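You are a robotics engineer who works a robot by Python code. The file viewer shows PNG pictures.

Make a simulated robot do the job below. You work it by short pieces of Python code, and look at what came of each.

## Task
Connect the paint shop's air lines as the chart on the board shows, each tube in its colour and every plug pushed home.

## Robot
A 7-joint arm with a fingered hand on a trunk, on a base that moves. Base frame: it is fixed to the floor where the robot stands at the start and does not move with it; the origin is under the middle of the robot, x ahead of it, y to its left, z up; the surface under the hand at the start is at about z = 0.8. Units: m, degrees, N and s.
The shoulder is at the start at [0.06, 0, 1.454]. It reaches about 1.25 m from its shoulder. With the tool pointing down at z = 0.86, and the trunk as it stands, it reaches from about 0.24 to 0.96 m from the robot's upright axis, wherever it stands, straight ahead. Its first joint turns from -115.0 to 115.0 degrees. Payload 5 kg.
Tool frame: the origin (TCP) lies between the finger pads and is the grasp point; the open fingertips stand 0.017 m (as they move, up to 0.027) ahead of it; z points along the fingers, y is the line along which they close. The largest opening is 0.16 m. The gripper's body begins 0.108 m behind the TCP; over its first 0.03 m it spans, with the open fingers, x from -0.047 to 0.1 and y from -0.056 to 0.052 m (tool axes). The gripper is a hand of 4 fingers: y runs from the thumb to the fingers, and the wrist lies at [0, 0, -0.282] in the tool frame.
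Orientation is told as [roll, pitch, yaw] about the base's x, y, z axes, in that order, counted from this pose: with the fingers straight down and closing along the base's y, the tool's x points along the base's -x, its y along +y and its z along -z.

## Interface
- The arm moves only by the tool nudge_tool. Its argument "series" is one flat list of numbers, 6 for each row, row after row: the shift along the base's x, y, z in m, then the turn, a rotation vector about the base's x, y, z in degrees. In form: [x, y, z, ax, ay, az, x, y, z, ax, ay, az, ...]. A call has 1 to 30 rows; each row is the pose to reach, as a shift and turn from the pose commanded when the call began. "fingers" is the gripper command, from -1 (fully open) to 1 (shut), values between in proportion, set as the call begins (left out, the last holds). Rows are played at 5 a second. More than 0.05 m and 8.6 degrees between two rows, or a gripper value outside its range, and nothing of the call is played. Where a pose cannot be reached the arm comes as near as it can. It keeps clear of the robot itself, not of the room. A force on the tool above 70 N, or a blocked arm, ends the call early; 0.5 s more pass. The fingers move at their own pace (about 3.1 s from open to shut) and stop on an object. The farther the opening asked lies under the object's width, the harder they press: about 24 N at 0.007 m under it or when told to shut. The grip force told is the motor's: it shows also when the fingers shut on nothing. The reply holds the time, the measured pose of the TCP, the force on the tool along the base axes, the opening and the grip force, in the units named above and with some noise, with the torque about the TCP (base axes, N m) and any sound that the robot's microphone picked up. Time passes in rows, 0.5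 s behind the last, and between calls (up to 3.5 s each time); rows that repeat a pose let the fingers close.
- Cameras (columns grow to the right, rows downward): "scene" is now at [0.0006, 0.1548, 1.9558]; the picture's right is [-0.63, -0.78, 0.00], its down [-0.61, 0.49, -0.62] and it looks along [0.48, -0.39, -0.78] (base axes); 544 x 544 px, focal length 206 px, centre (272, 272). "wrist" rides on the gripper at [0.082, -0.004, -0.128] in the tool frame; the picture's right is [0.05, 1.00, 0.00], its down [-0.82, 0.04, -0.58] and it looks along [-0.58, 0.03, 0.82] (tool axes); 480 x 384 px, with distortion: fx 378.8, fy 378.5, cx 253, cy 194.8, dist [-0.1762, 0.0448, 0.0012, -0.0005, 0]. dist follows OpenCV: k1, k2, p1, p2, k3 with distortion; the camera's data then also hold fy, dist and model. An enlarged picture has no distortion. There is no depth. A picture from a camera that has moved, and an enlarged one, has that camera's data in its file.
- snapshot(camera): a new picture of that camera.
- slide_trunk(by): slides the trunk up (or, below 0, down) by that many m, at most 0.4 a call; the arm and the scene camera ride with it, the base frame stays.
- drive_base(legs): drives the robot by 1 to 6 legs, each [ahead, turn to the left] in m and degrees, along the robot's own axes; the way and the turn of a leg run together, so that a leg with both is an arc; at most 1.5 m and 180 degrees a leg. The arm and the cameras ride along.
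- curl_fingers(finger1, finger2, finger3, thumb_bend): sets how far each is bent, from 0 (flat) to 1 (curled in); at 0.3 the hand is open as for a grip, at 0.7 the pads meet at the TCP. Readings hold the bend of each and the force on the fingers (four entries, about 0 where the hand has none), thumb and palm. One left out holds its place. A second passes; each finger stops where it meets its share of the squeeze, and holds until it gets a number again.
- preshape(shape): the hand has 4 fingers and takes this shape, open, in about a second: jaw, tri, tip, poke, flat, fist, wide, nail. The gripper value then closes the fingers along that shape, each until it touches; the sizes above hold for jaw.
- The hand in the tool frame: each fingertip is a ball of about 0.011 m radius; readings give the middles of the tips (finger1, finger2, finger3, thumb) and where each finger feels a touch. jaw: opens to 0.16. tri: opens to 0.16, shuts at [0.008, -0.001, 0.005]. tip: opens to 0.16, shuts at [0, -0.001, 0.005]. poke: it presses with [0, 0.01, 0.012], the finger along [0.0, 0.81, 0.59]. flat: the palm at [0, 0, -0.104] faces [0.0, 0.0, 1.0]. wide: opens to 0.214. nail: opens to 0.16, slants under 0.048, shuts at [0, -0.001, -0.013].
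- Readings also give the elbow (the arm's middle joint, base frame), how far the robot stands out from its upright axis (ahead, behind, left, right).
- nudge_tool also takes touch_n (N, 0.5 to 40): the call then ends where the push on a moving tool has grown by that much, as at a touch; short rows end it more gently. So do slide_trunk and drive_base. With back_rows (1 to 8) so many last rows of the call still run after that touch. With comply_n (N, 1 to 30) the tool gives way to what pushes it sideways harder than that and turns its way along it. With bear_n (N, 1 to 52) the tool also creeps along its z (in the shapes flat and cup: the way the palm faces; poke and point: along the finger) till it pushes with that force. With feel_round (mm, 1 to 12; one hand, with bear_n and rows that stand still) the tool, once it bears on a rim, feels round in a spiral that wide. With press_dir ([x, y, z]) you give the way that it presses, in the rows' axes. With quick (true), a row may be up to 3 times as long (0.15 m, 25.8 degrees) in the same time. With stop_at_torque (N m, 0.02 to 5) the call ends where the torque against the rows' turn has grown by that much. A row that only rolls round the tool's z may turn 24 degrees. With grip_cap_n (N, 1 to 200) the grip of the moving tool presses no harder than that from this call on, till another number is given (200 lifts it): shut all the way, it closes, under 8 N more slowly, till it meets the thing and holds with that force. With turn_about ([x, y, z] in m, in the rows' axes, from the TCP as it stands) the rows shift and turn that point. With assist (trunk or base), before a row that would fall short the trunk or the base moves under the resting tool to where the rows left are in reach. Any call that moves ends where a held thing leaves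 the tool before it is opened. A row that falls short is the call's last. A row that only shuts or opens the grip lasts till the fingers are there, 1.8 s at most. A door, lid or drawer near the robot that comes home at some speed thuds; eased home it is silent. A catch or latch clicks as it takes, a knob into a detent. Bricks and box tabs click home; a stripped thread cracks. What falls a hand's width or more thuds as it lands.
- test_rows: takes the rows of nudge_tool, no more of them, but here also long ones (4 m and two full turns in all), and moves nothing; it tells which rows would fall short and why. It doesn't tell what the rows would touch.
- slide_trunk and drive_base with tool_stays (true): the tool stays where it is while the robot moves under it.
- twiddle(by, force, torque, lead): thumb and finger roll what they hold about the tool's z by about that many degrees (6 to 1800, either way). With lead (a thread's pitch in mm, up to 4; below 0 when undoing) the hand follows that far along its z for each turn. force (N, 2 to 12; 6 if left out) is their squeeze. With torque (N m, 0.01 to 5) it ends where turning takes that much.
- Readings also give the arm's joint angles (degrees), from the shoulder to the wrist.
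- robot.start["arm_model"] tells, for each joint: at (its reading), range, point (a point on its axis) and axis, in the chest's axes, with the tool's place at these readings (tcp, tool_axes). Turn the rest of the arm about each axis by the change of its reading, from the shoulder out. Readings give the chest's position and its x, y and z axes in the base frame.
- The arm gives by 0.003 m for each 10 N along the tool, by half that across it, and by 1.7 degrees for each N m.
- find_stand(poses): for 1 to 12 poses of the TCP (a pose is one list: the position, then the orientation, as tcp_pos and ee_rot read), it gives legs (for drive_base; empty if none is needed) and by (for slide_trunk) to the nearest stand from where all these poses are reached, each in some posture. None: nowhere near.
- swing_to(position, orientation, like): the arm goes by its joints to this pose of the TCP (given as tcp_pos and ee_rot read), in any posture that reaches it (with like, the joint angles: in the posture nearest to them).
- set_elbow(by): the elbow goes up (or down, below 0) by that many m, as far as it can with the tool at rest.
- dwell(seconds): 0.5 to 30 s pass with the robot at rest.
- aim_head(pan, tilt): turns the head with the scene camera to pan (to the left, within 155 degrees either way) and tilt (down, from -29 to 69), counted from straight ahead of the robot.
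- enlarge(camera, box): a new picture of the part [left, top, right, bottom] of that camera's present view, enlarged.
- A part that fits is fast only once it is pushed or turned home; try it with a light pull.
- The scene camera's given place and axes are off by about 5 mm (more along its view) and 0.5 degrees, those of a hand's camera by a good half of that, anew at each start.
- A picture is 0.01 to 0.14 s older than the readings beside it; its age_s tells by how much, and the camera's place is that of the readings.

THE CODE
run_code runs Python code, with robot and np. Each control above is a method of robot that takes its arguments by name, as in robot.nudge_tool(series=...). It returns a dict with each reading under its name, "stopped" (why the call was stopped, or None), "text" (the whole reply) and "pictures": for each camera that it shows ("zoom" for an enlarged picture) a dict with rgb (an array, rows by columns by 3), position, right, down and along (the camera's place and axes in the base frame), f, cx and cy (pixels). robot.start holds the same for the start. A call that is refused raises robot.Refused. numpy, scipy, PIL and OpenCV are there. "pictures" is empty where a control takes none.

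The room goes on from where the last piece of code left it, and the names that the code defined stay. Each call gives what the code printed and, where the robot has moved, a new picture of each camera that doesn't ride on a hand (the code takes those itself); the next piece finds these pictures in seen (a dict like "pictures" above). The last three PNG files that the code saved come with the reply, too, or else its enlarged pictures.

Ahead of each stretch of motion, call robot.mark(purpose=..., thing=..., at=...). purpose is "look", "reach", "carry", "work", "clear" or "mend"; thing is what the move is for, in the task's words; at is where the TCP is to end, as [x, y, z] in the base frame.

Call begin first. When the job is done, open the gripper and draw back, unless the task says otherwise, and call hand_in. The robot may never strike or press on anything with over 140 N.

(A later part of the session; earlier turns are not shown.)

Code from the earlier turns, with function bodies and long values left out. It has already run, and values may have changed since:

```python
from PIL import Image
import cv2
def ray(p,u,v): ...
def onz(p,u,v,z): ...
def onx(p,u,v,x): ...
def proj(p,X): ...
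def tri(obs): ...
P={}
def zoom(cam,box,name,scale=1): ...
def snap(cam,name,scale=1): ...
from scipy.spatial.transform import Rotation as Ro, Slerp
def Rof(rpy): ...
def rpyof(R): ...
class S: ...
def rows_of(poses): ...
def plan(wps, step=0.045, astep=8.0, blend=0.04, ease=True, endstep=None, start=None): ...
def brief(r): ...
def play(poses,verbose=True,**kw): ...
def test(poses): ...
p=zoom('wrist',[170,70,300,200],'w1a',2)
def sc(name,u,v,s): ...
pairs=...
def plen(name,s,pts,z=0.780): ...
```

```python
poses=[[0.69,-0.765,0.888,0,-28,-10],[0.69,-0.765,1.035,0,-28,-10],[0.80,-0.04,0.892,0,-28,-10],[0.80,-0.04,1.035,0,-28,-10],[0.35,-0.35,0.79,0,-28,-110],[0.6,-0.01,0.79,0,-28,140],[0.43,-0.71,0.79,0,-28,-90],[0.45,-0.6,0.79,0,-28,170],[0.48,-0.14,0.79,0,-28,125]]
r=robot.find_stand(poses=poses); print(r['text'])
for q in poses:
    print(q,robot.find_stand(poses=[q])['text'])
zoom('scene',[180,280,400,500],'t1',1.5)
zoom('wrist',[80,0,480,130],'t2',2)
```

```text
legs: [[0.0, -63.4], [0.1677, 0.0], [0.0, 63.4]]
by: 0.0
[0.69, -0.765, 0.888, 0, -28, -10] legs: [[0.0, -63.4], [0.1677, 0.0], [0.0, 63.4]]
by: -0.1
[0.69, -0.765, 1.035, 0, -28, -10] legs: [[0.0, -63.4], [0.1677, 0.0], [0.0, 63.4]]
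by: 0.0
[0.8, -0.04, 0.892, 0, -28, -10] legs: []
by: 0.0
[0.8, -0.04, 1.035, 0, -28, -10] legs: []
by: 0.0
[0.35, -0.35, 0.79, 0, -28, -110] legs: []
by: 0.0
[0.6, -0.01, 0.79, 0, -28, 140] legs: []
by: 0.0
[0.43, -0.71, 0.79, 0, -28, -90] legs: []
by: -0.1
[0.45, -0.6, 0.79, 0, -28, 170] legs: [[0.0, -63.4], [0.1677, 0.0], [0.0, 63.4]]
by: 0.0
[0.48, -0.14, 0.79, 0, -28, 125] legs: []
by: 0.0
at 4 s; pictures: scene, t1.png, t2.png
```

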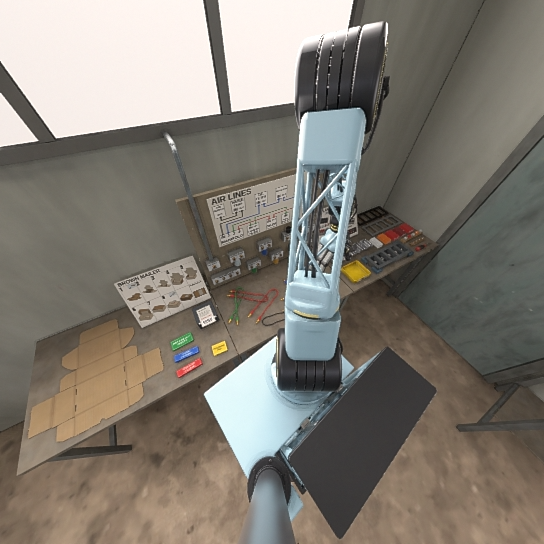

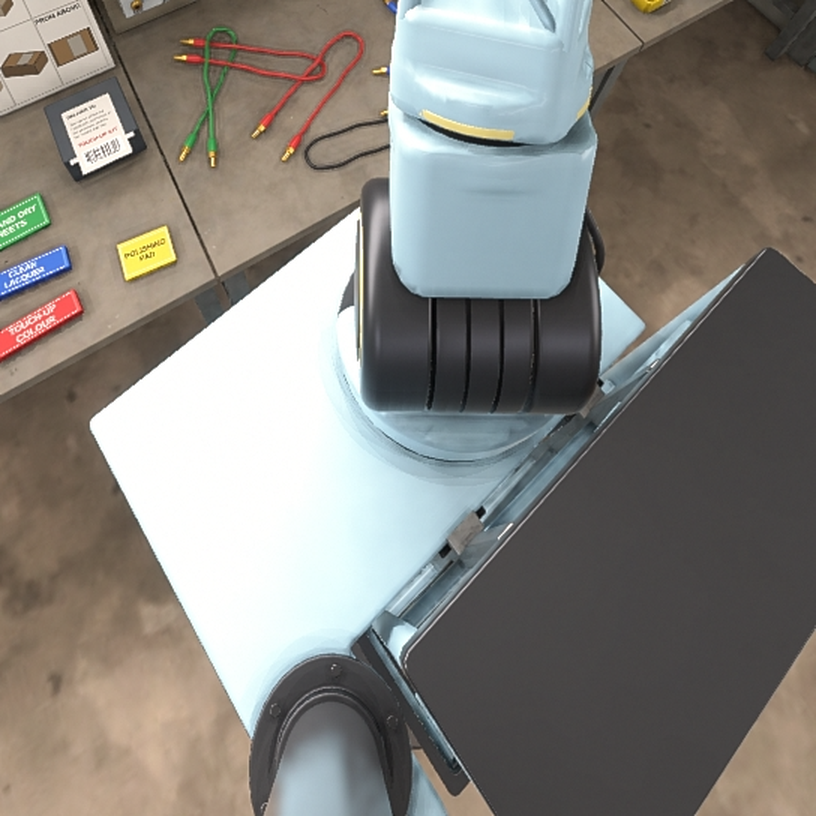

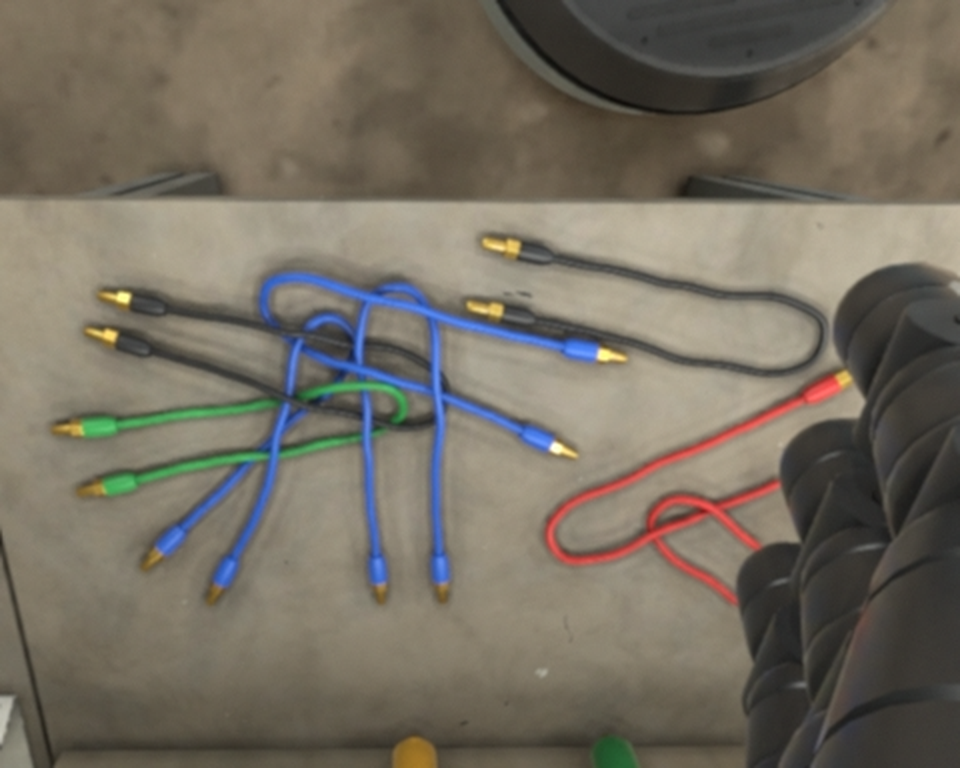

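```python
# last fine pictures from this stand, for later calibration
for i,b in enumerate([[90,305,200,384],[215,305,305,377],[310,300,400,372]]): zoom('wrist',b,'w1s%d'%i)
robot.mark(purpose='reach',thing='a stand before the middle of the board',at=[-0.05,-0.75,1.25])
r=robot.drive_base(legs=[[0,-100],[0.22,0],[0,68]]); print(r['text'])
S.p=np.array(r['tcp_pos']);S.R=Rof(r['ee_rot']);S.last=r
snap('wrist','w2',1)
```

```text
clock: 13.8
tcp_pos: [-0.012, -0.7489, 1.25]
ee_rot: [0.1, 9.8, -43.6]
force: [0.0, -0.6, -0.3]
moment: [0.0, -0.01, -0.03]
opening: 0.1603
finger_force: 0.1
shape: jaw
bend: [0.3, 0.3, 0.3, 0.3]
finger forces: [0.1, 0.1, 0.1, 0.0, 0.1, 0.0]
fingertips: [[0.0298, 0.0897, 0.0057], [0.0004, 0.0894, 0.0054], [-0.0302, 0.0894, 0.0063], [0.0004, -0.0921, 0.0039]]
joint angles: [39.4, 26.1, -21.4, 122.2, 3.2, 40.1, -139.9]
elbow: [0.0861, -0.4955, 1.884]
trunk travel left (down, up): [-0.81, 0.18]
robot x, y, heading: [-0.0346, -0.2177, -31.9]
stands out: [0.41, 0.31, 0.35, 0.549]
chest position: [-0.0345, -0.2166, 1.4545]
chest axes: [[0.8518, -0.5238, 0.0], [0.5238, 0.8518, 0.0002], [-0.0001, -0.0001, 1.0]]
head pan, tilt: [-38.8, 51.6]
at 14 s; pictures: scene, w1s1.png, w1s2.png, w2.png
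```

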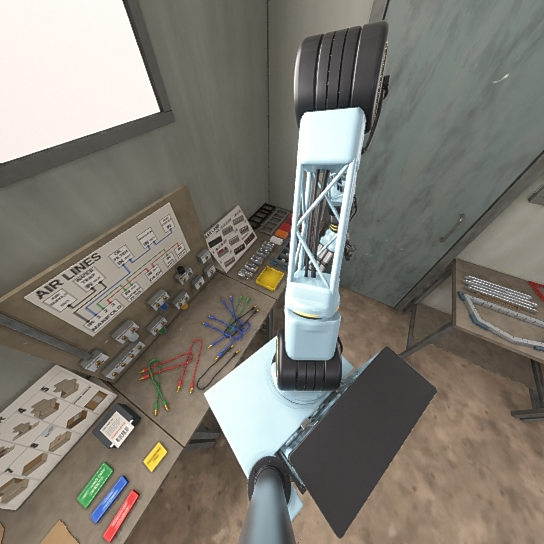

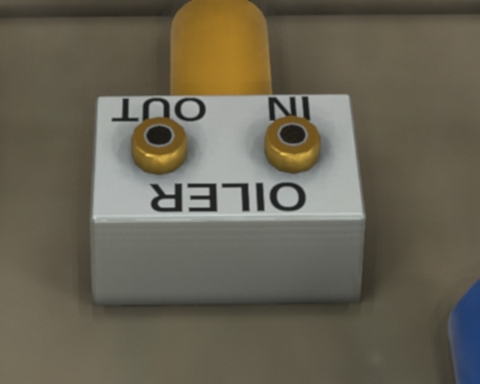

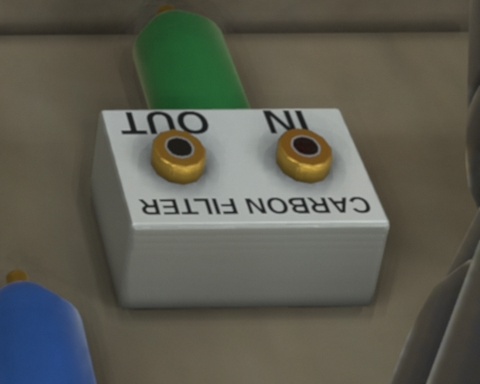

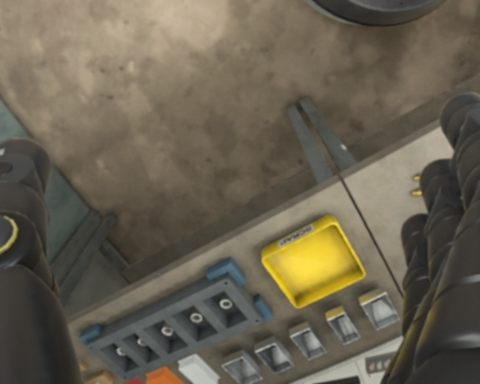

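```python
PSI=-10.0
def setpsi(a):
    global PSI,N_,L_,BF
    PSI=a; N_=np.array([np.cos(np.radians(a)),np.sin(np.radians(a)),0]); L_=np.array([-N_[1],N_[0],0]); BF=np.array([N_,L_,[0,0,1]]).T
setpsi(-10.0)
def W(n,l,z): return BF@np.array([n,l,z],float)
def B(X): return BF.T@np.array(X,float)
ZB=0.775
def projN(p,X):
    X=X-p['position']; z=X@p['along']; x=X@p['right']/z; y=X@p['down']/z
    if p.get('dist') is not None:
        k1,k2,p1,p2,k3=p['dist']; r2=x*x+y*y; s=1+k1*r2+k2*r2*r2
        x,y=x*s+2*p1*x*y+p2*(r2+2*x*x), y*s+p1*(r2+2*y*y)+2*p2*x*y
    u=p['cx']+p['f']*x; v=p['cy']+p.get('fy',p['f'])*y
    u=np.where(z>0,u,-1e4)
    return u,v
def tiles(X,size=90):
    s=robot.snapshot(camera='scene')['pictures']['scene']
    u,v=projN(s,X.reshape(-1,3)); u0,u1,v0,v1=max(u.min(),0),min(u.max(),543),max(v.min(),0),min(v.max(),543)
    T=[]
    for a in np.arange(u0-2,u1,size-6):
        for b in np.arange(v0-2,v1,size-6):
            a_=int(np.clip(a,0,544-size));b_=int(np.clip(b,0,544-size))
            if np.any((u>a_)&(u<a_+size)&(v>b_)&(v<b_+size)):
                T.append(robot.enlarge(camera='scene',box=[a_,b_,a_+size,b_+size])['pictures']['zoom'])
    return T
def mosaic(T,X,fix=None):
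    out=np.zeros(X.shape,np.uint8)
    for p in T:
        q=fix(p) if fix else p
        u,v=projN(q,X); h,w=p['rgb'].shape[:2]
        m=(u>1)&(u<w-2)&(v>1)&(v<h-2)
        im=cv2.remap(p['rgb'],u.astype(np.float32),v.astype(np.float32),cv2.INTER_CUBIC); out[m]=im[m]
    return out
def gridtop(n0,n1,l0,l1,res,z):
    ns=np.arange(n1,n0,-res); ls=np.arange(l1,l0,-res)
    LL,NN=np.meshgrid(ls,ns); return np.stack([NN,LL,np.full_like(NN,z)],-1)@BF.T
def ticks(im,a1,l1,res,stepm=0.05):
    im=im.copy(); h,w=im.shape[:2]
    for l in np.arange(np.floor(l1/stepm)*stepm,l1-w*res,-stepm):
        x=int(round((l1-l)/res)); cv2.line(im,(x,0),(x,8),(255,255,0),1); cv2.putText(im,'%.2f'%l,(x-16,20),0,0.38,(255,255,0),1)
    for n in np.arange(np.floor(a1/stepm)*stepm,a1-h*res,-stepm):
        y=int(round((a1-n)/res)); cv2.line(im,(0,y),(8,y),(255,255,0),1); cv2.putText(im,'%.2f'%n,(10,y+4),0,0.38,(255,255,0),1)
    return im
FIXS=None
def top(name='top',box=(0.35,0.90,-0.75,0.25),res=0.0008,z=None,T=None):
    X=gridtop(*box,res,ZB+0.0075 if z is None else z)
    if T is None: T=tiles(X[::10,::10])
    P[name]=T
    Image.fromarray(ticks(mosaic(T,X,FIXS),box[1],box[3],res)).save(name+'.png')
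def front(name='front',n=0.8154,box=(0.78,1.12,-0.75,0.25),res=0.0008,T=None):
    zs=np.arange(box[1],box[0],-res); ls=np.arange(box[3],box[2],-res)
    LL,ZZ=np.meshgrid(ls,zs); X=np.stack([np.full_like(LL,n),LL,ZZ],-1)@BF.T
    if T is None: T=tiles(X[::10,::10])
    P[name]=T
    Image.fromarray(ticks(mosaic(T,X,FIXS),box[1],box[3],res)).save(name+'.png')
top('top0'); front('front0')
```

```text
at 14 s; pictures: top0.png, front0.png
```

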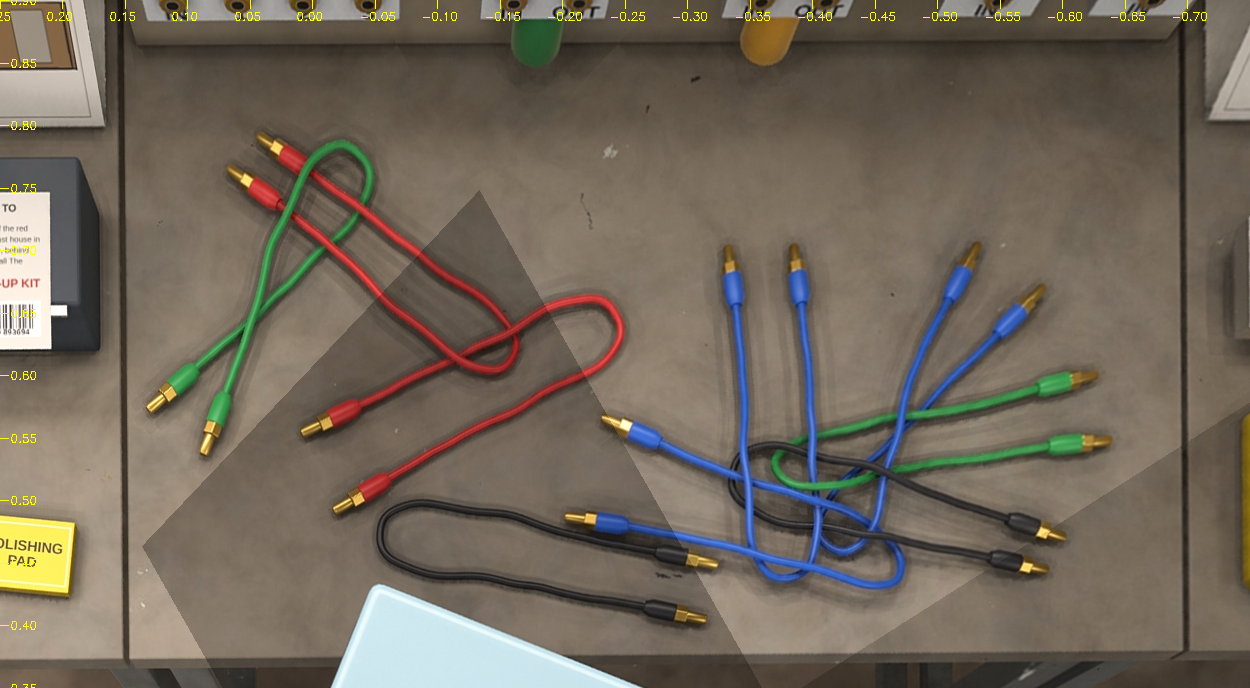

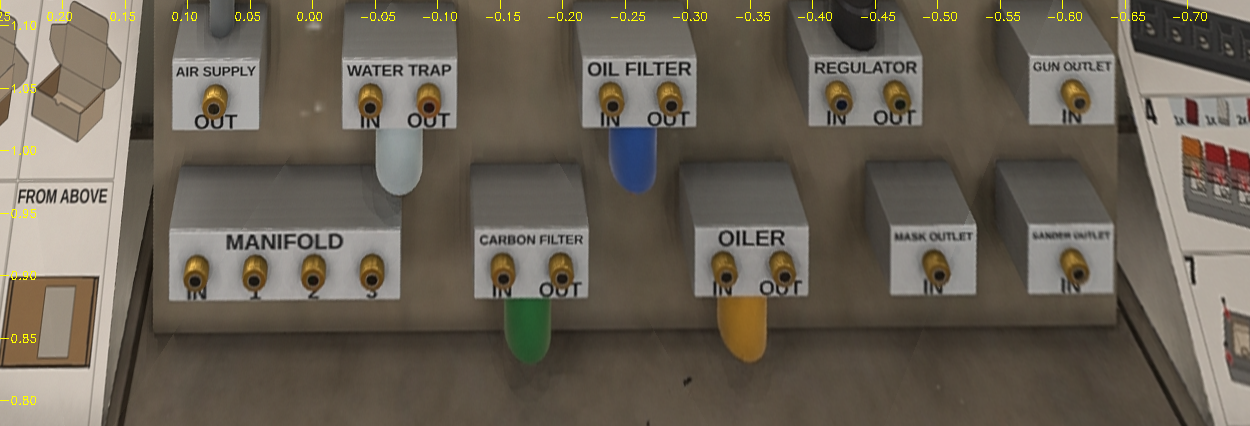

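```python
from scipy.optimize import least_squares
from scipy import ndimage as ndi
SOCK={}
for nme,(u,v) in dict(AS=(214,108),WT_IN=(370,107),WT_OUT=(429,107),OF_IN=(613,106),OF_OUT=(671,106),REG_IN=(842,105),REG_OUT=(900,104),GUN=(1080,103),M_IN=(195,281),M1=(254,280),M2=(313,280),M3=(372,279),CF_IN=(503,279),CF_OUT=(562,278),OIL_IN=(726,277),OIL_OUT=(785,276),MASK=(939,275),SAND=(1078,274)).items():
    SOCK[nme]=W(0.8154,0.25-u*0.0008,1.12-v*0.0008)
CAL={'scene':np.zeros(6),'wrist':np.zeros(6)}
def camof(p): return 'scene' if p['position'][2]>1.7 and abs(np.hypot(p['position'][0],p['position'][1]))<0.35 else 'wrist'
def fixp(p,c=None,e=None):
    c=CAL[camof(p)] if c is None else c
    A=np.array([p['right'],p['down'],p['along']]).T
    U,_,Vt=np.linalg.svd(A);A=U@Vt
    pos=p['position']+A@c[:3]; A=A@Ro.from_rotvec(c[3:]).as_matrix()
    if e is not None: pos=pos+e[:3]; A=Ro.from_rotvec(e[3:]).as_matrix()@A
    q=dict(p); q.update(position=pos,right=A[:,0],down=A[:,1],along=A[:,2]); return q
FIXS=fixp
def patch(p,X,half=0.016,res=0.0002):
    a=np.arange(-half,half+1e-9,res); LL,ZZ=np.meshgrid(-a,-a)
    G=X+LL[...,None]*L_+ZZ[...,None]*np.array([0,0,1.])
    u,v=projN(p,G); h,w=p['rgb'].shape[:2]
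    if not(3<u[len(a)//2,len(a)//2]<w-3 and 3<v[len(a)//2,len(a)//2]<h-3): return None,None
    return cv2.remap(p['rgb'],u.astype(np.float32),v.astype(np.float32),cv2.INTER_CUBIC,borderMode=cv2.BORDER_REPLICATE),G
def findsock(p,X,half=0.018,res=0.0002):
    q=fixp(p); im,G=patch(q,X,half,res)
    if im is None: return None
    g=im[...,0].astype(np.float32)*0.6+im[...,1]*0.4
    yy,xx=np.mgrid[-42:43,-42:43]*res; rr=np.hypot(xx,yy)
    tm=np.where(rr<0.0043,0,1).astype(np.float32); mask=(rr<0.008).astype(np.float32)
    k=(tm-tm[mask>0].mean())*mask; k/=np.sqrt((k*k).sum())
    num=cv2.filter2D(g,-1,k); m1=cv2.filter2D(g,-1,mask/mask.sum()); m2=cv2.filter2D(g*g,-1,mask/mask.sum())
    ncc=num/np.sqrt(np.maximum(m2-m1*m1,25)*mask.sum())
    yel=cv2.filter2D(im[...,0].astype(np.float32)-im[...,2],-1,(((rr>0.006)&(rr<0.009))/((rr>0.006)&(rr<0.009)).sum()).astype(np.float32))
    ncc[yel<25]=0; ncc[:25]=0;ncc[-25:]=0;ncc[:,:25]=0;ncc[:,-25:]=0
    i,j=np.unravel_index(ncc.argmax(),ncc.shape); s=float(ncc[i,j])
    if s<0.55: return None
    Y,Xx=np.mgrid[:g.shape[0],:g.shape[1]]; ci,cj=i,j
    for it in range(3):
        d=np.hypot(Y-ci,Xx-cj)*res; lo=np.median(g[d<0.002]); hi=np.percentile(g[(d>0.005)&(d<0.0075)],30)
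        w=np.clip((hi-g)/(hi-lo+1e-6)*1.6-0.3,0,1)*(d<0.0056); ci,cj=(w*Y).sum()/w.sum(),(w*Xx).sum()/w.sum()
    Xd=X+(half-cj*res)*L_+(half-ci*res)*np.array([0,0,1.])
    vis=im.copy(); cv2.circle(vis,(int(cj*16),int(ci*16)),int(0.0045/res*16),(0,255,0),1,cv2.LINE_AA,4)
    return proj(q,Xd),s,vis,Xd,np.sqrt(w.sum()/np.pi)*res
OBS=[]  # (view, picture, name, uv)
def lite(p): return {k:v for k,v in p.items() if k!='rgb'}
def addobs(view,pics,names=None,show=None):
    V=[]
    for nme in (names or SOCK):
        best=None
        for p in pics:
            f=findsock(p,SOCK[nme])
            if f and (best is None or f[1]*p['f']**0.3>best[1][1]*best[0]['f']**0.3): best=(p,f)
        if best:
            OBS.append((view,lite(best[0]),nme,best[1][0])); vis=best[1][2]; cv2.putText(vis,'%s %s %.2f'%(view,nme,best[1][1]),(2,12),0,0.4,(255,0,0),1); V.append(vis)
    return V
def sheet(V,name,cols=8):
    if not V: return
    V=list(V)
    while len(V)%cols: V.append(np.zeros_like(V[0]))
    Image.fromarray(np.vstack([np.hstack(V[i:i+cols]) for i in range(0,len(V),cols)])).save(name+'.png')
V=addobs('sB',P['front0'])+addobs('sA',[P['z6'],P['z5'],P['z1']])+addobs('w1',[P['w1c'],P['w1s0'],P['w1s1'],P['w1s2']])
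sheet(V,'sheet',9)
```

```text
at 14 s; pictures: sheet.png
```

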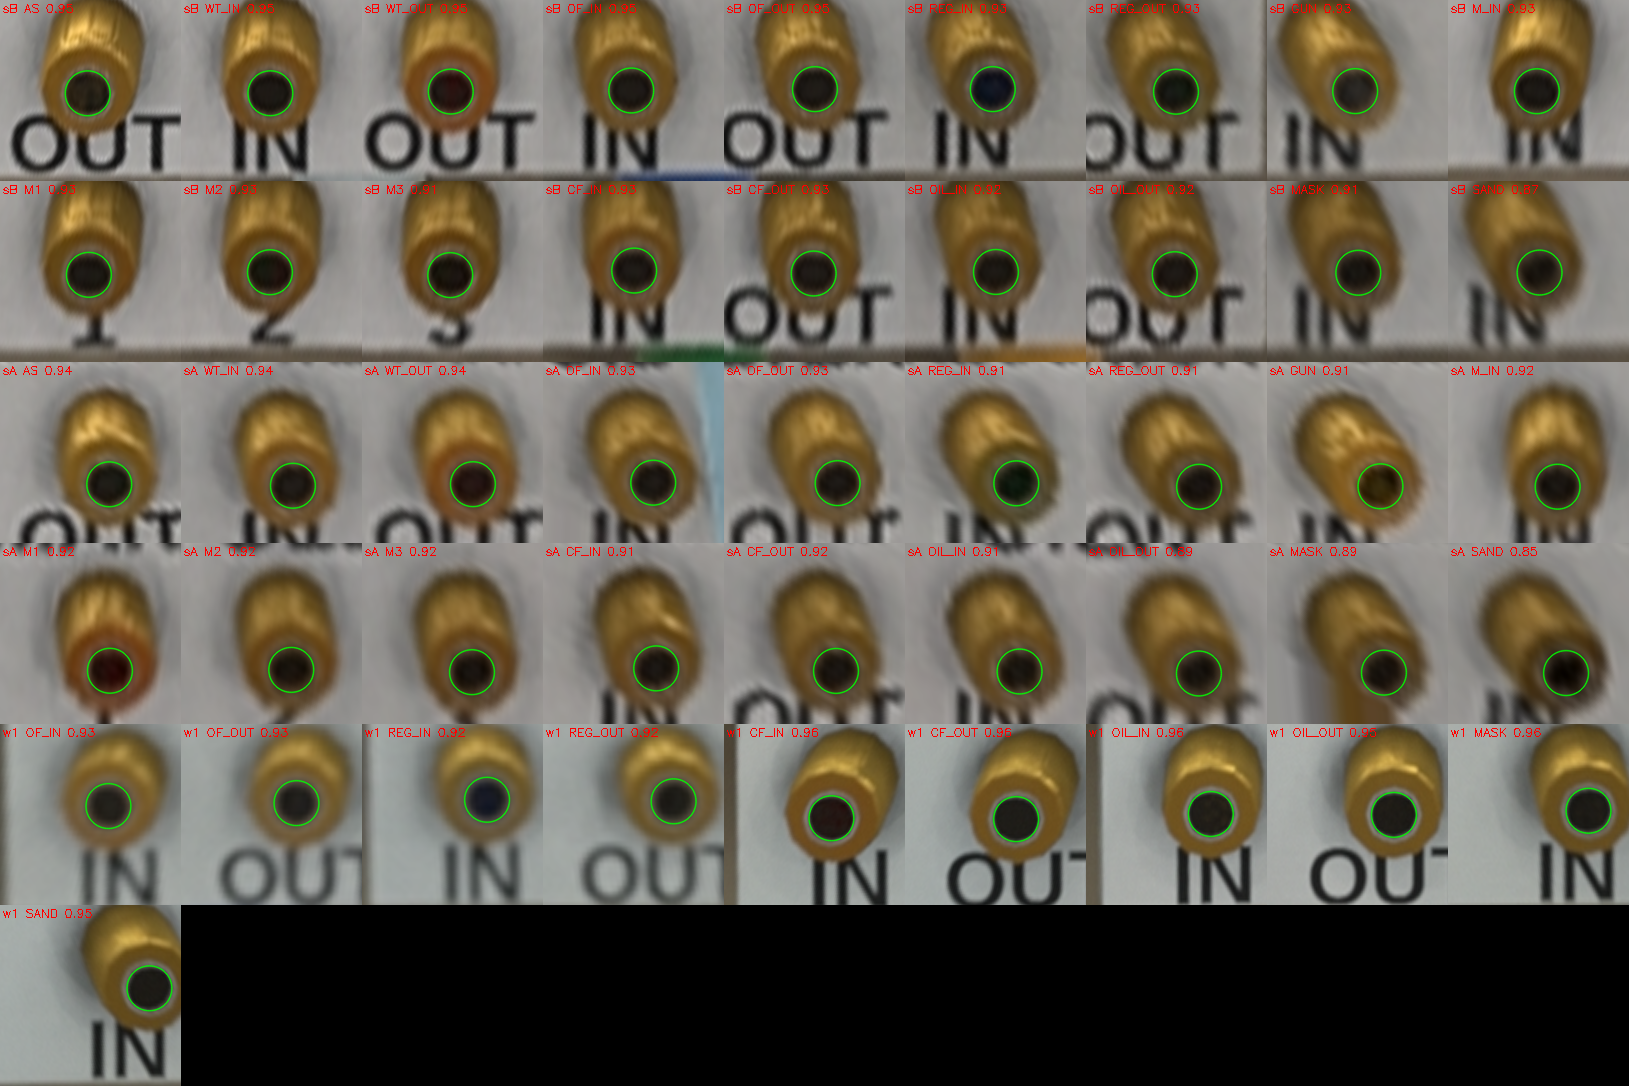

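```python
NAMES=list(SOCK); UP=NAMES[:8]
EXTRA=[]  # functions giving more residuals
VERR={}
def bundle(verbose=True):
    views=sorted({o[0] for o in OBS})
    x0=np.r_[np.radians(PSI),np.mean([B(SOCK[k])[0] for k in NAMES]),SOCK['AS'][2],SOCK['M1'][2],[B(SOCK[k])[1] for k in NAMES],CAL['scene'],CAL['wrist'],np.zeros(6*len(views))]
    def unpack(x):
        n=np.array([np.cos(x[0]),np.sin(x[0]),0]); l=np.array([-n[1],n[0],0])
        so={k:n*x[1]+l*x[4+i]+np.array([0,0,x[2] if k in UP else x[3]]) for i,k in enumerate(NAMES)}
        return so,{'scene':x[22:28],'wrist':x[28:34]},{v:x[34+6*i:40+6*i] for i,v in enumerate(views)}
    def res(x):
        so,c,e=unpack(x); out=[]; cache={}
        for v,p,k,uv in OBS:
            key=(v,tuple(p['position']),tuple(p['along']))
            if key not in cache: cache[key]=fixp(p,c[camof(p)],e[v])
            q=dict(p); q.update({a:cache[key][a] for a in('position','right','down','along')})
            d=np.linalg.norm(so[k]-q['position']); sig=np.hypot(0.3,0.00012*p['f']/d)
            out+=list((proj(q,so[k])-uv)/sig)
        out+=list(c['scene']/np.array([.004,.004,.007,.007,.007,.007]))+list(c['wrist']/np.array([.002,.002,.004,.004,.004,.004]))
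        for v in views: out+=list(e[v]/(np.array([.0008]*3+[.002]*3) if v[0]=='s' else np.array([.0005]*3+[.002]*3)))
        for f in EXTRA: out+=list(f(x,so,c))
        return np.array(out)
    r=least_squares(res,x0,x_scale=1e-3,loss='soft_l1',f_scale=2.0,max_nfev=30); x=r.x
    so,c,e=unpack(x); SOCK.update(so); CAL.update(c); VERR.update(e); setpsi(np.degrees(x[0]))
    sd=np.sqrt(np.diag(np.linalg.inv(r.jac.T@r.jac)))
    if verbose:
        print('rms',np.sqrt(np.mean(r.fun[:2*len(OBS)]**2)),'psi',PSI,'n,zu,zl',x[1:4],'sd',sd[:5]); print('l',x[4:22])
        for k in c: print(k,c[k][:3]*1000,np.degrees(c[k][3:]))
        print('wrist sd',sd[28:31]*1000,np.degrees(sd[31:34]))
    return r
r_=bundle(); print(VERR)
for n,(a,b) in {'speck':((680,563),(693,345)),'speck2':((725,469),(593,410))}.items():
    o1=sc('z6',*a,1.7);o2=sc('w1c',*b,2)
    X,e=tri([(fixp(o1[0],e=VERR['sA']),*o1[1:]),(fixp(o2[0],e=VERR['w1']),*o2[1:])]); print(n,X,B(X),np.round(e,4))
```

```text
rms 0.1651687737700691 psi -9.533231828228466 n,zu,zl [0.8003 1.0469 0.9111] sd [0.0041 0.0046 0.0048 0.0055 0.0035]
l [ 0.0607 -0.0622 -0.1084 -0.2535 -0.2999 -0.4348 -0.4813 -0.6243  0.0748  0.0285 -0.0179 -0.0641 -0.1679 -0.2142 -0.3441 -0.3904 -0.5134 -0.6242]
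scene [ 2.891  -1.0093  2.6581] [ 0.2193  0.1967 -0.0708]
wrist [0.8344 0.5776 1.095 ] [-0.0107  0.0902  0.15  ]
wrist sd [1.9127 1.8511 3.6645] [0.1803 0.1479 0.1878]
{'sA': array([-0.0001,  0.    , -0.0001, -0.0004,  0.0002, -0.    ]), 'sB': array([-0.0001, -0.0002,  0.0001, -0.0001, -0.0002, -0.0001]), 'w1': array([ 0.    ,  0.    ,  0.    ,  0.0006, -0.0001, -0.0004])}
speck [ 0.7136 -0.3765  0.7938] [ 0.7661 -0.2531  0.7938] [0.0002 0.0002]
speck2 [ 0.7594 -0.4532  0.7939] [ 0.824  -0.3211  0.7939] [0.0005 0.0005]
at 14 s; pictures: none, as the robot has not moved
```

```python
ZB=0.794
top('top0',T=P['top0'])
def T2(u,v,box=(0.35,0.90,-0.75,0.25),res=0.0008): return np.array([box[1]-v*res,box[3]-u*res])
S.rpy=np.array([0,9.9,-43.6])
TILT=-28.0
def curr_rpy():
    e=rpyof(S.R); e[2]+=360*np.round((S.rpy[2]-e[2])/360); return e
def route(wps,**kw):
    # waypoints (pos,rpy) with unwrapped yaw; straight in roll, pitch, yaw
    out=[];p0=S.p;e0=curr_rpy()
    for p,e in wps:
        p=np.array(p,float);e=np.array(e,float); n=max(1,int(np.abs(e-e0).max()//12)+1)
        for k in range(1,n+1): out.append((p0+(p-p0)*k/n,e0+(e-e0)*k/n))
        p0,e0=p,e
    S.plan_rpy=e0
    return plan(out,**kw)
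def go(pl,**kw):
    e=S.plan_rpy; r=play(pl,**kw)
    if not r['stopped']: S.rpy=np.array(e)
    return r
```

```text
at 14 s; pictures: top0.png
```

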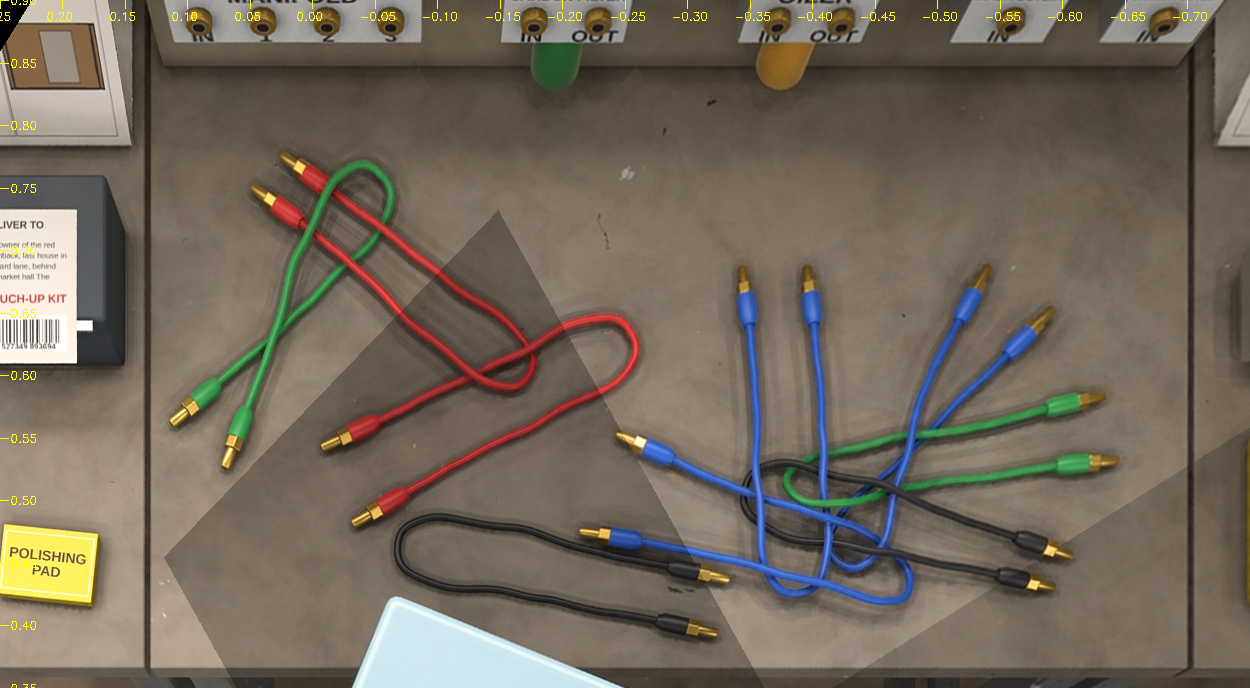

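```python
def fing(op): return float(np.clip(1-2*op/0.16,-1,1))
g=W(0.561,0.059,ZB+0.06); yaw=164.4+PSI-360
robot.mark(purpose='reach',thing='first plug of the left green tube',at=[float(x) for x in g])
pl=route([([0.33,-0.58,1.17],[0,-5,-85]),([0.50,-0.25,1.03],[0,-22,-160]),(g+[0,0,0.05],[0,TILT,yaw]),(g,[0,TILT,yaw])],blend=0.08)
print(len(pl)); t=test(pl)
if 'every row' in t['text']:
    r=robot.preshape(shape='tip'); print(r['text'])
    r=go(pl,fingers=fing(0.026),verbose=2)
    snap('wrist','w3',2)
```

```text
26
every row is in reach
fingertips at the last pose, as now bent (base frame): [[0.547, -0.126, 0.835], [0.523, -0.115, 0.849], [0.499, -0.104, 0.863], [0.602, 0.049, 0.851]]
clock: 14.7
tcp_pos: [-0.0123, -0.7489, 1.25]
ee_rot: [0.1, 9.8, -43.6]
force: [0.1, 0.1, -0.1]
moment: [0.02, 0.0, -0.02]
opening: 0.1603
finger_force: 0.1
shape: tip
bend: [0.05, 0.3, 0.05, 0.25]
finger forces: [0.0, 0.0, 0.0, 0.0, 0.1, 0.0]
fingertips: [[0.0298, 0.122, -0.0123], [0.0004, 0.0894, 0.0054], [-0.0305, 0.1223, -0.0121], [0.0006, -0.0934, 0.004]]
joint angles: [39.4, 26.1, -21.4, 122.2, 3.2, 40.1, -140.0]
elbow: [0.0861, -0.4955, 1.884]
trunk travel left (down, up): [-0.81, 0.18]
robot x, y, heading: [-0.0346, -0.2177, -31.9]
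stands out: [0.41, 0.31, 0.35, 0.55]
chest position: [-0.0344, -0.2166, 1.4545]
chest axes: [[0.8513, -0.5247, 0.0], [0.5247, 0.8513, 0.0001], [0.0, -0.0001, 1.0]]
head pan, tilt: [-38.8, 51.6]
clock: 20.5
tcp_pos: [0.565, -0.0364, 0.8561]
ee_rot: [-0.1, -27.8, 155.0]
force: [-0.3, -1.2, -0.5]
moment: [0.0, -0.01, -0.04]
opening: 0.0269
finger_force: 0.1
shape: tip
bend: [0.01, 0.64, 0.01, 0.63]
finger forces: [0.1, 0.0, 0.0, 0.0, 0.0, 0.0]
fingertips: [[0.0305, 0.1257, -0.0157], [-0.0003, 0.0232, 0.006], [-0.0297, 0.1244, -0.0153], [-0.0003, -0.0261, 0.0038]]
joint angles: [-59.6, 79.2, -20.6, 84.7, 51.9, 53.9, 90.1]
elbow: [0.4645, -0.0284, 1.5088]
joints allow a turn about the tool's z of: [90.0, -330.0]
trunk travel left (down, up): [-0.81, 0.18]
robot x, y, heading: [-0.0346, -0.2177, -31.9]
stands out: [0.604, 0.31, 0.55, 0.35]
chest position: [-0.0355, -0.2156, 1.4522]
chest axes: [[0.8513, -0.5246, -0.0001], [0.5246, 0.8513, -0.0001], [0.0002, 0.0, 1.0]]
head pan, tilt: [-38.8, 51.6]
at 20 s; pictures: scene, w3.png
```

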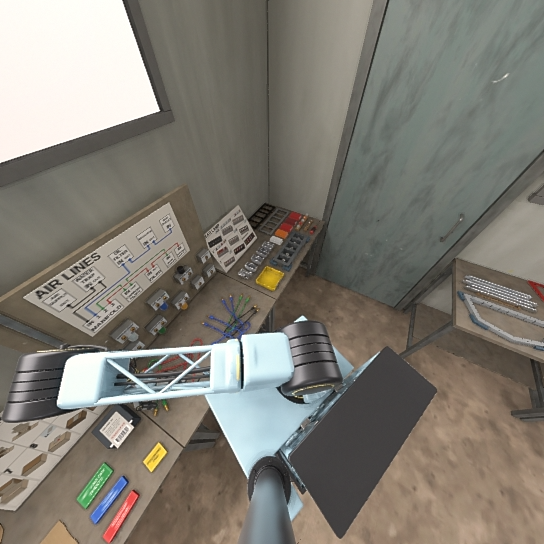

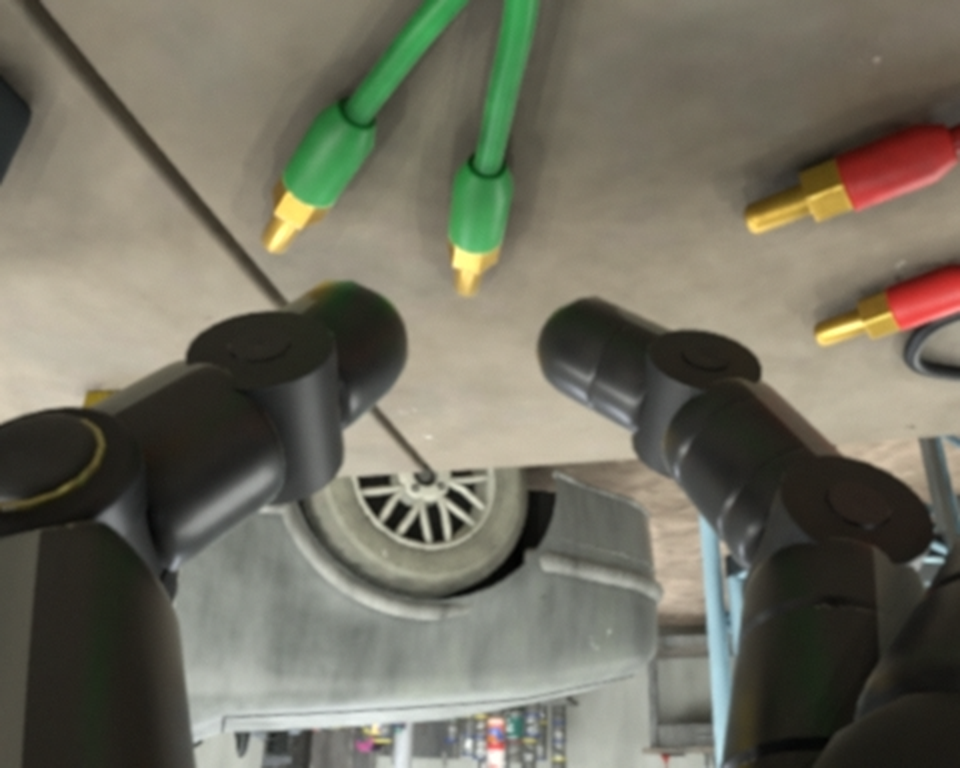

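```python
def toolpic(p,r=None):
    # the picture's camera in the tool frame (nominal mount, corrected)
    q=dict(p); q.update(CAMT); return fixp(q,CAL['wrist'])
w=P['w3']; Rt=Rof(S.last['ee_rot']); pt=np.array(S.last['tcp_pos'])
acc=[]
for pic,rd in [(P['w3'],S.last)]:
    print(Rt.T@(pic['position']-pt),Rt.T@pic['right'],Rt.T@pic['down'],Rt.T@pic['along'])
CAMT=dict(position=Rt.T@(w['position']-pt),right=Rt.T@w['right'],down=Rt.T@w['down'],along=Rt.T@w['along'])
q=toolpic(w)
for n,(u,v) in dict(f_dist=(703,358),f_mid=(855,507),t_dist=(260,348),t_mid=(35,458)).items():
    print(n,onx(q,u/2,v/2,0.012))
print([proj(q,t)*2 for t in S.last['fingertips']])
zoom('wrist',[115,25,295,169],'w3a',2)
zoom('wrist',[125,120,345,230],'w3b',2)
```

```text
[ 0.0832 -0.0034 -0.1264] [ 0.0518  0.9987 -0.0032] [-0.8153  0.0405 -0.5777] [-0.5768  0.0326  0.8163]
f_dist [ 0.012   0.0367 -0.0146]
f_mid [ 0.012   0.0509 -0.052 ]
t_dist [ 0.012  -0.0408 -0.0169]
t_mid [ 0.012  -0.0666 -0.0481]
[array([1164.6799,  302.5833]), array([606.3795, 351.0558]), array([1026.9467,  529.0608]), array([365.5455, 347.3643])]
at 20 s; pictures: w3a.png, w3b.png
```

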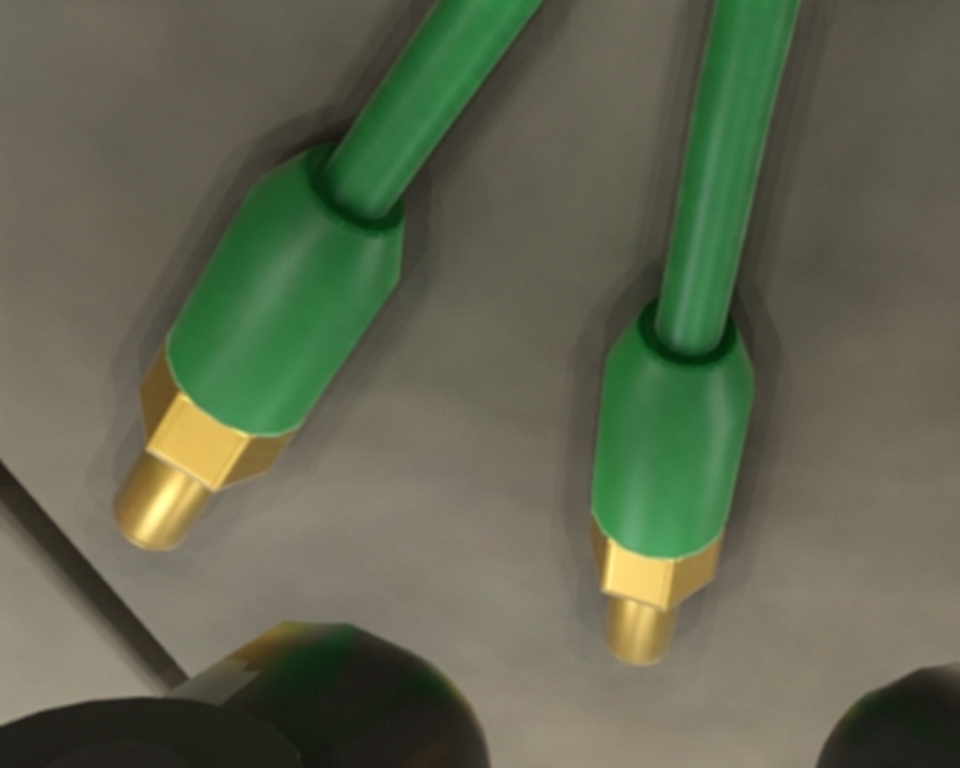

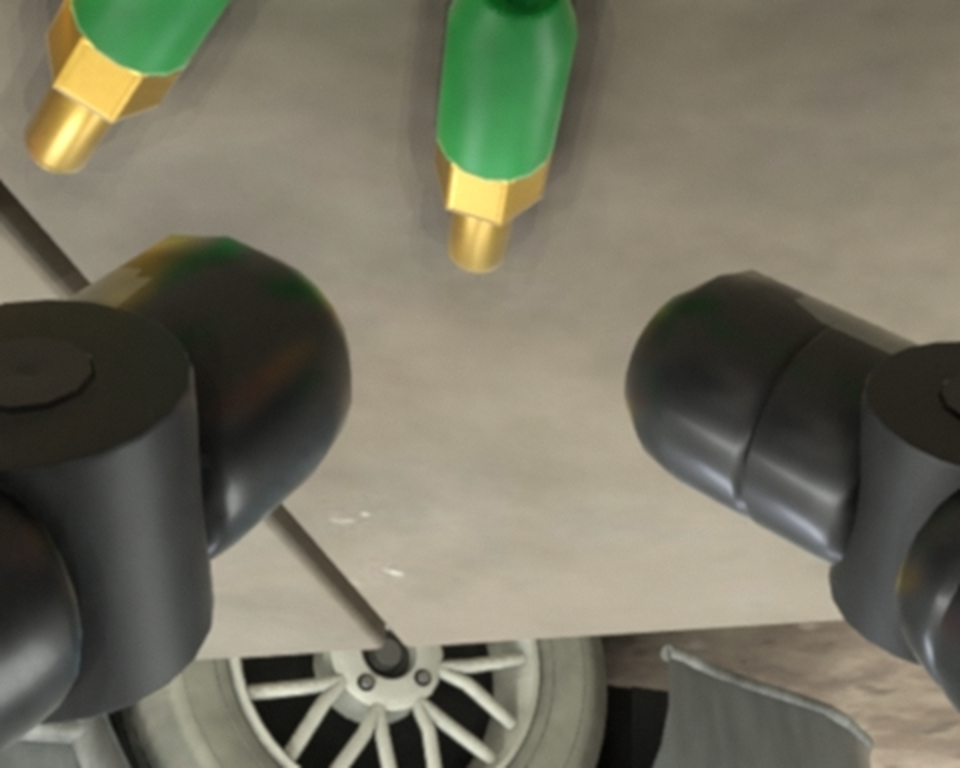

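```python
DIM=dict(rt=0.004,lt=0.0165,lh=0.0262,rb=0.007,lc=0.0444,le=0.0516,re=0.0043)
SG=0.0355   # grasp point behind the tip
def axis_of(yaw,pitch): 
    a,b=np.radians([yaw,pitch]); return np.array([np.cos(a)*np.cos(b),np.sin(a)*np.cos(b),np.sin(b)])
def contour(C,G,a,D=None):
    # C camera place, G grasp point on the axis, a unit axis toward the tip -> edge points, tangents, kinds
    D=D or DIM; tip=G+a*SG; pt=lambda s: tip-a*s
    v=C-G; vp=v-a*(v@a); d=np.linalg.norm(vp); e1=vp/d; e2=np.cross(a,e1)
    X=[];T=[];K=[]
    def side(s0,s1,r0,r1,n,k):
        for sg in(1,-1):
            for t in np.linspace(0.08,0.92,n):
                s=s0+(s1-s0)*t; r=r0+(r1-r0)*t; m=(r1-r0)/(s1-s0)
                c=np.clip((r-m*((C-pt(s))@a))/d,-0.95,0.95); u=c*e1+sg*np.sqrt(1-c*c)*e2
                X.append(pt(s)+r*u);T.append(-a+m*u);K.append(k)
    back=-(v@a)/d   # >0: seen from behind
    hid=np.clip(back*0.0035,0,0.009)
    side(0.002,D['lt']-hid-0.001,D['rt'],D['rt'],7,0)
    side(D['lh'],D['lc'],D['rb'],D['rb'],10,1)
    side(D['lc'],D['le'],D['rb'],D['re'],3,2)
    def arc(s,r,a0,a1,n,k):
        for th in np.radians(np.linspace(a0,a1,n)):
            X.append(pt(s)+r*(np.cos(th)*e1+np.sin(th)*e2));T.append(-np.sin(th)*e1+np.cos(th)*e2);K.append(k)
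    arc(D['lh'],D['rb'],-65,65,11,3)
    if back>-0.15:
        arc(D.get('cs',0.0003),D['rt']-D.get('cr',0.0008),-50,50,7,4); arc(D['le'],D['re'],-60,60,7,5)
    else: arc(D.get('cs',0.0003),D['rt']-D.get('cr',0.0008),130,230,7,4)
    return np.array(X),np.array(T),np.array(K)
def uvof(q,X): u,v=projN(q,X); return np.stack([u,v],-1)
def edges(q,G,a,rng,D=None,occl=None):
    X,T,K=contour(q['position'],G,a,D); uv=uvof(q,X); t=uvof(q,X+T*1e-4)-uv; t/=np.linalg.norm(t,axis=1)[:,None]; nrm=np.stack([-t[:,1],t[:,0]],1)
    ppm=q['f']/np.linalg.norm(G-q['position']); R=max(rng*ppm,2.0); o=np.arange(-R-2,R+2.01,0.5)
    im=q['rgb'].astype(np.float32); prof=0
    for k in(-1.5,0,1.5):
        Q=uv[:,None]+o[None,:,None]*nrm[:,None]+k*t[:,None]
        prof=prof+cv2.remap(im,Q[...,0].astype(np.float32),Q[...,1].astype(np.float32),cv2.INTER_LINEAR,borderMode=cv2.BORDER_REPLICATE)/3
    g=ndi.gaussian_filter1d(prof,2.0,axis=1,order=1)*2
    lum=g.mean(-1); chrom=np.linalg.norm(g-lum[...,None],axis=-1)
    m=np.hypot(lum*0.9,chrom*2.0); m=np.where((K==5)[:,None],np.abs(lum)*2,m); m=np.where(((K==0)|(K==4))[:,None],np.hypot(lum*0.4,chrom*2.5),m)
    sc_=m*np.exp(-0.5*(o/(R*0.9))**2); sc_[:,:4]=0; sc_[:,-4:]=0
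    j=sc_.argmax(1); j=np.clip(j,1,len(o)-2); i=np.arange(len(j)); y0,y1,y2=m[i,j-1],m[i,j],m[i,j+1]
    off=o[j]+0.5*np.clip(0.5*(y0-y2)/(y0-2*y1+y2-1e-9),-1,1)
    h,w=im.shape[:2]; wt=np.clip((y1-2)/6,0,1)*((uv[:,0]>2)&(uv[:,0]<w-3)&(uv[:,1]>2)&(uv[:,1]<h-3)); wt=wt*np.where(K==5,0.3,np.where(K==2,0.5,1))
    if occl is not None:
        dv=X-q['position']; dv/=np.linalg.norm(dv,axis=1)[:,None]
        for c,rr in occl:
            cc=c-q['position']; wt=wt*(np.linalg.norm(cc-dv*(dv@cc)[:,None],axis=1)>rr)
    return uv+nrm*off[:,None],nrm,wt,ppm,K
def fitplug(qs,G,yaw,pitch=0,prior=None,rngs=(0.003,0.002,0.001,0.0006,0.0004),occl=None,frame=np.eye(3)):
    x=np.r_[G,yaw/1000,pitch/1000]
    ax=lambda x: frame@axis_of(x[3]*1000,x[4]*1000)
    for rng in rngs:
        E=[edges(q,x[:3],ax(x),rng,occl=occl) for q in qs]
        def res(y):
            out=[]
            for q,(tg,nrm,wt,ppm,K) in zip(qs,E):
                X,_,_=contour(q['position'],y[:3],ax(y))
                if len(X)!=len(tg): X=contour(q['position'],x[:3],ax(x))[0]
                out+=list(((uvof(q,X)-tg)*nrm).sum(1)*wt/max(0.5,ppm*max(0.00008,rng*0.15)))
            if prior: out+=list(prior(y[:3],y[3]*1000,y[4]*1000))
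            return np.array(out)
        npri=len(prior(x[:3],0,0)) if prior else 0
        def loss(z):
            rho=np.vstack([np.log1p(z),1/(1+z),-1/(1+z)**2])
            if npri: rho[:,-npri:]=np.vstack([z[-npri:],np.ones(npri),np.zeros(npri)])
            return rho
        r=least_squares(res,x,x_scale=1e-3,loss=loss,f_scale=1.5,diff_step=None); x=r.x
    n=sum(len(e[2]) for e in E); ww=np.concatenate([e[2] for e in E]); inl=float(np.mean(np.abs(r.fun[:n][ww>0.2])<2))
    return x[:3],x[3]*1000,x[4]*1000,inl,E
def drawfit(q,G,a,E=None,scale=2,name=None,extra=None):
    im=cv2.resize(q['rgb'],None,fx=scale,fy=scale,interpolation=cv2.INTER_CUBIC); X,T,K=contour(q['position'],G,a)
    f=lambda p:(int(((p[0]+.5)*scale-.5)*16),int(((p[1]+.5)*scale-.5)*16))
    for i,p in enumerate(uvof(q,X)): cv2.circle(im,f(p),24,(255,0,255) if E is None or E[2][i]>0.1 else (0,255,255),-1,cv2.LINE_AA,4)
    for Xe in (extra or []): cv2.drawMarker(im,tuple(int(c/16) for c in f(proj(q,Xe))),(255,255,0),cv2.MARKER_CROSS,14,1)
    if name: Image.fromarray(im).save(name+'.png')
    return im
def zoomat(X,name,half=40,cam='wrist',scale=1,save=True):
    base=robot.snapshot(camera=cam)['pictures'][cam]; u,v=proj(fixp(base),X); h,w=base['rgb'].shape[:2]; hw=half*w/h
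    u=np.clip(u,hw,w-hw);v=np.clip(v,half,h-half)
    p=robot.enlarge(camera=cam,box=[int(u-hw),int(v-half),int(u+hw),int(v+half)])['pictures']['zoom']; P[name]=p
    if save: Image.fromarray(p['rgb']).resize((int(p['rgb'].shape[1]*scale),int(p['rgb'].shape[0]*scale)),Image.LANCZOS).save(name+'.png')
    return p
print('cam from commanded',S.R.T@(P['w3']['position']-S.p))
pl4={'gl2':(0.561,0.059,164.4),'gl1':(0.5835,0.0885,130),'r2a':(0.556,-0.039,116),'r2b':(0.500,-0.062,119)}
FIT={};V=[]
for k,(n,l,y) in pl4.items():
    G=W(n,l,ZB+0.007); qw=fixp(zoomat(G,'f_'+k,half=48,save=False))
    qs=[fixp(t) for t in P['top0']]; qs=min(qs,key=lambda t:np.abs(proj(t,G)-272).max())
    G1,y1,_,i1,_=fitplug([qs],G,y+PSI,prior=lambda g,yy,pp:[(g[2]-ZB-0.007)/1e-4,pp/0.1])
    G2,y2,p2,i2,E=fitplug([qw],G1,y1,prior=lambda g,yy,pp:[(g[2]-ZB-0.007)/1e-4,pp/0.1],rngs=(0.006,0.004,0.003,0.002,0.001,0.0006))
    print(k,B(G1),y1-PSI,i1,B(G2),y2-PSI,i2); FIT[k]=(qs,qw,G2,y2)
    V.append(drawfit(qw,G2,axis_of(y2,p2),E[0],1.5))
sheet(V,'sheet',2)
```

```text
cam from commanded [ 0.084  -0.0029 -0.1297]
gl2 [0.5582 0.0587 0.801 ] 159.33421656202893 0.8793103448275862 [0.5455 0.0672 0.8011] 157.96076161315375 0.5
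gl1 [0.5841 0.0877 0.801 ] 130.5282211041797 0.8793103448275862 [0.5744 0.0961 0.8011] 134.05326022683664 0.6153846153846154
r2a [ 0.5572 -0.0374  0.801 ] 115.18457648917749 0.8095238095238095 [ 0.5447 -0.0329  0.8011] 116.02274007700917 0.6909090909090909
r2b [ 0.4986 -0.0608  0.801 ] 119.9069076017449 0.7586206896551724 [ 0.4862 -0.0647  0.801 ] 109.20510598925453 0.6296296296296297
at 20 s; pictures: sheet.png
```

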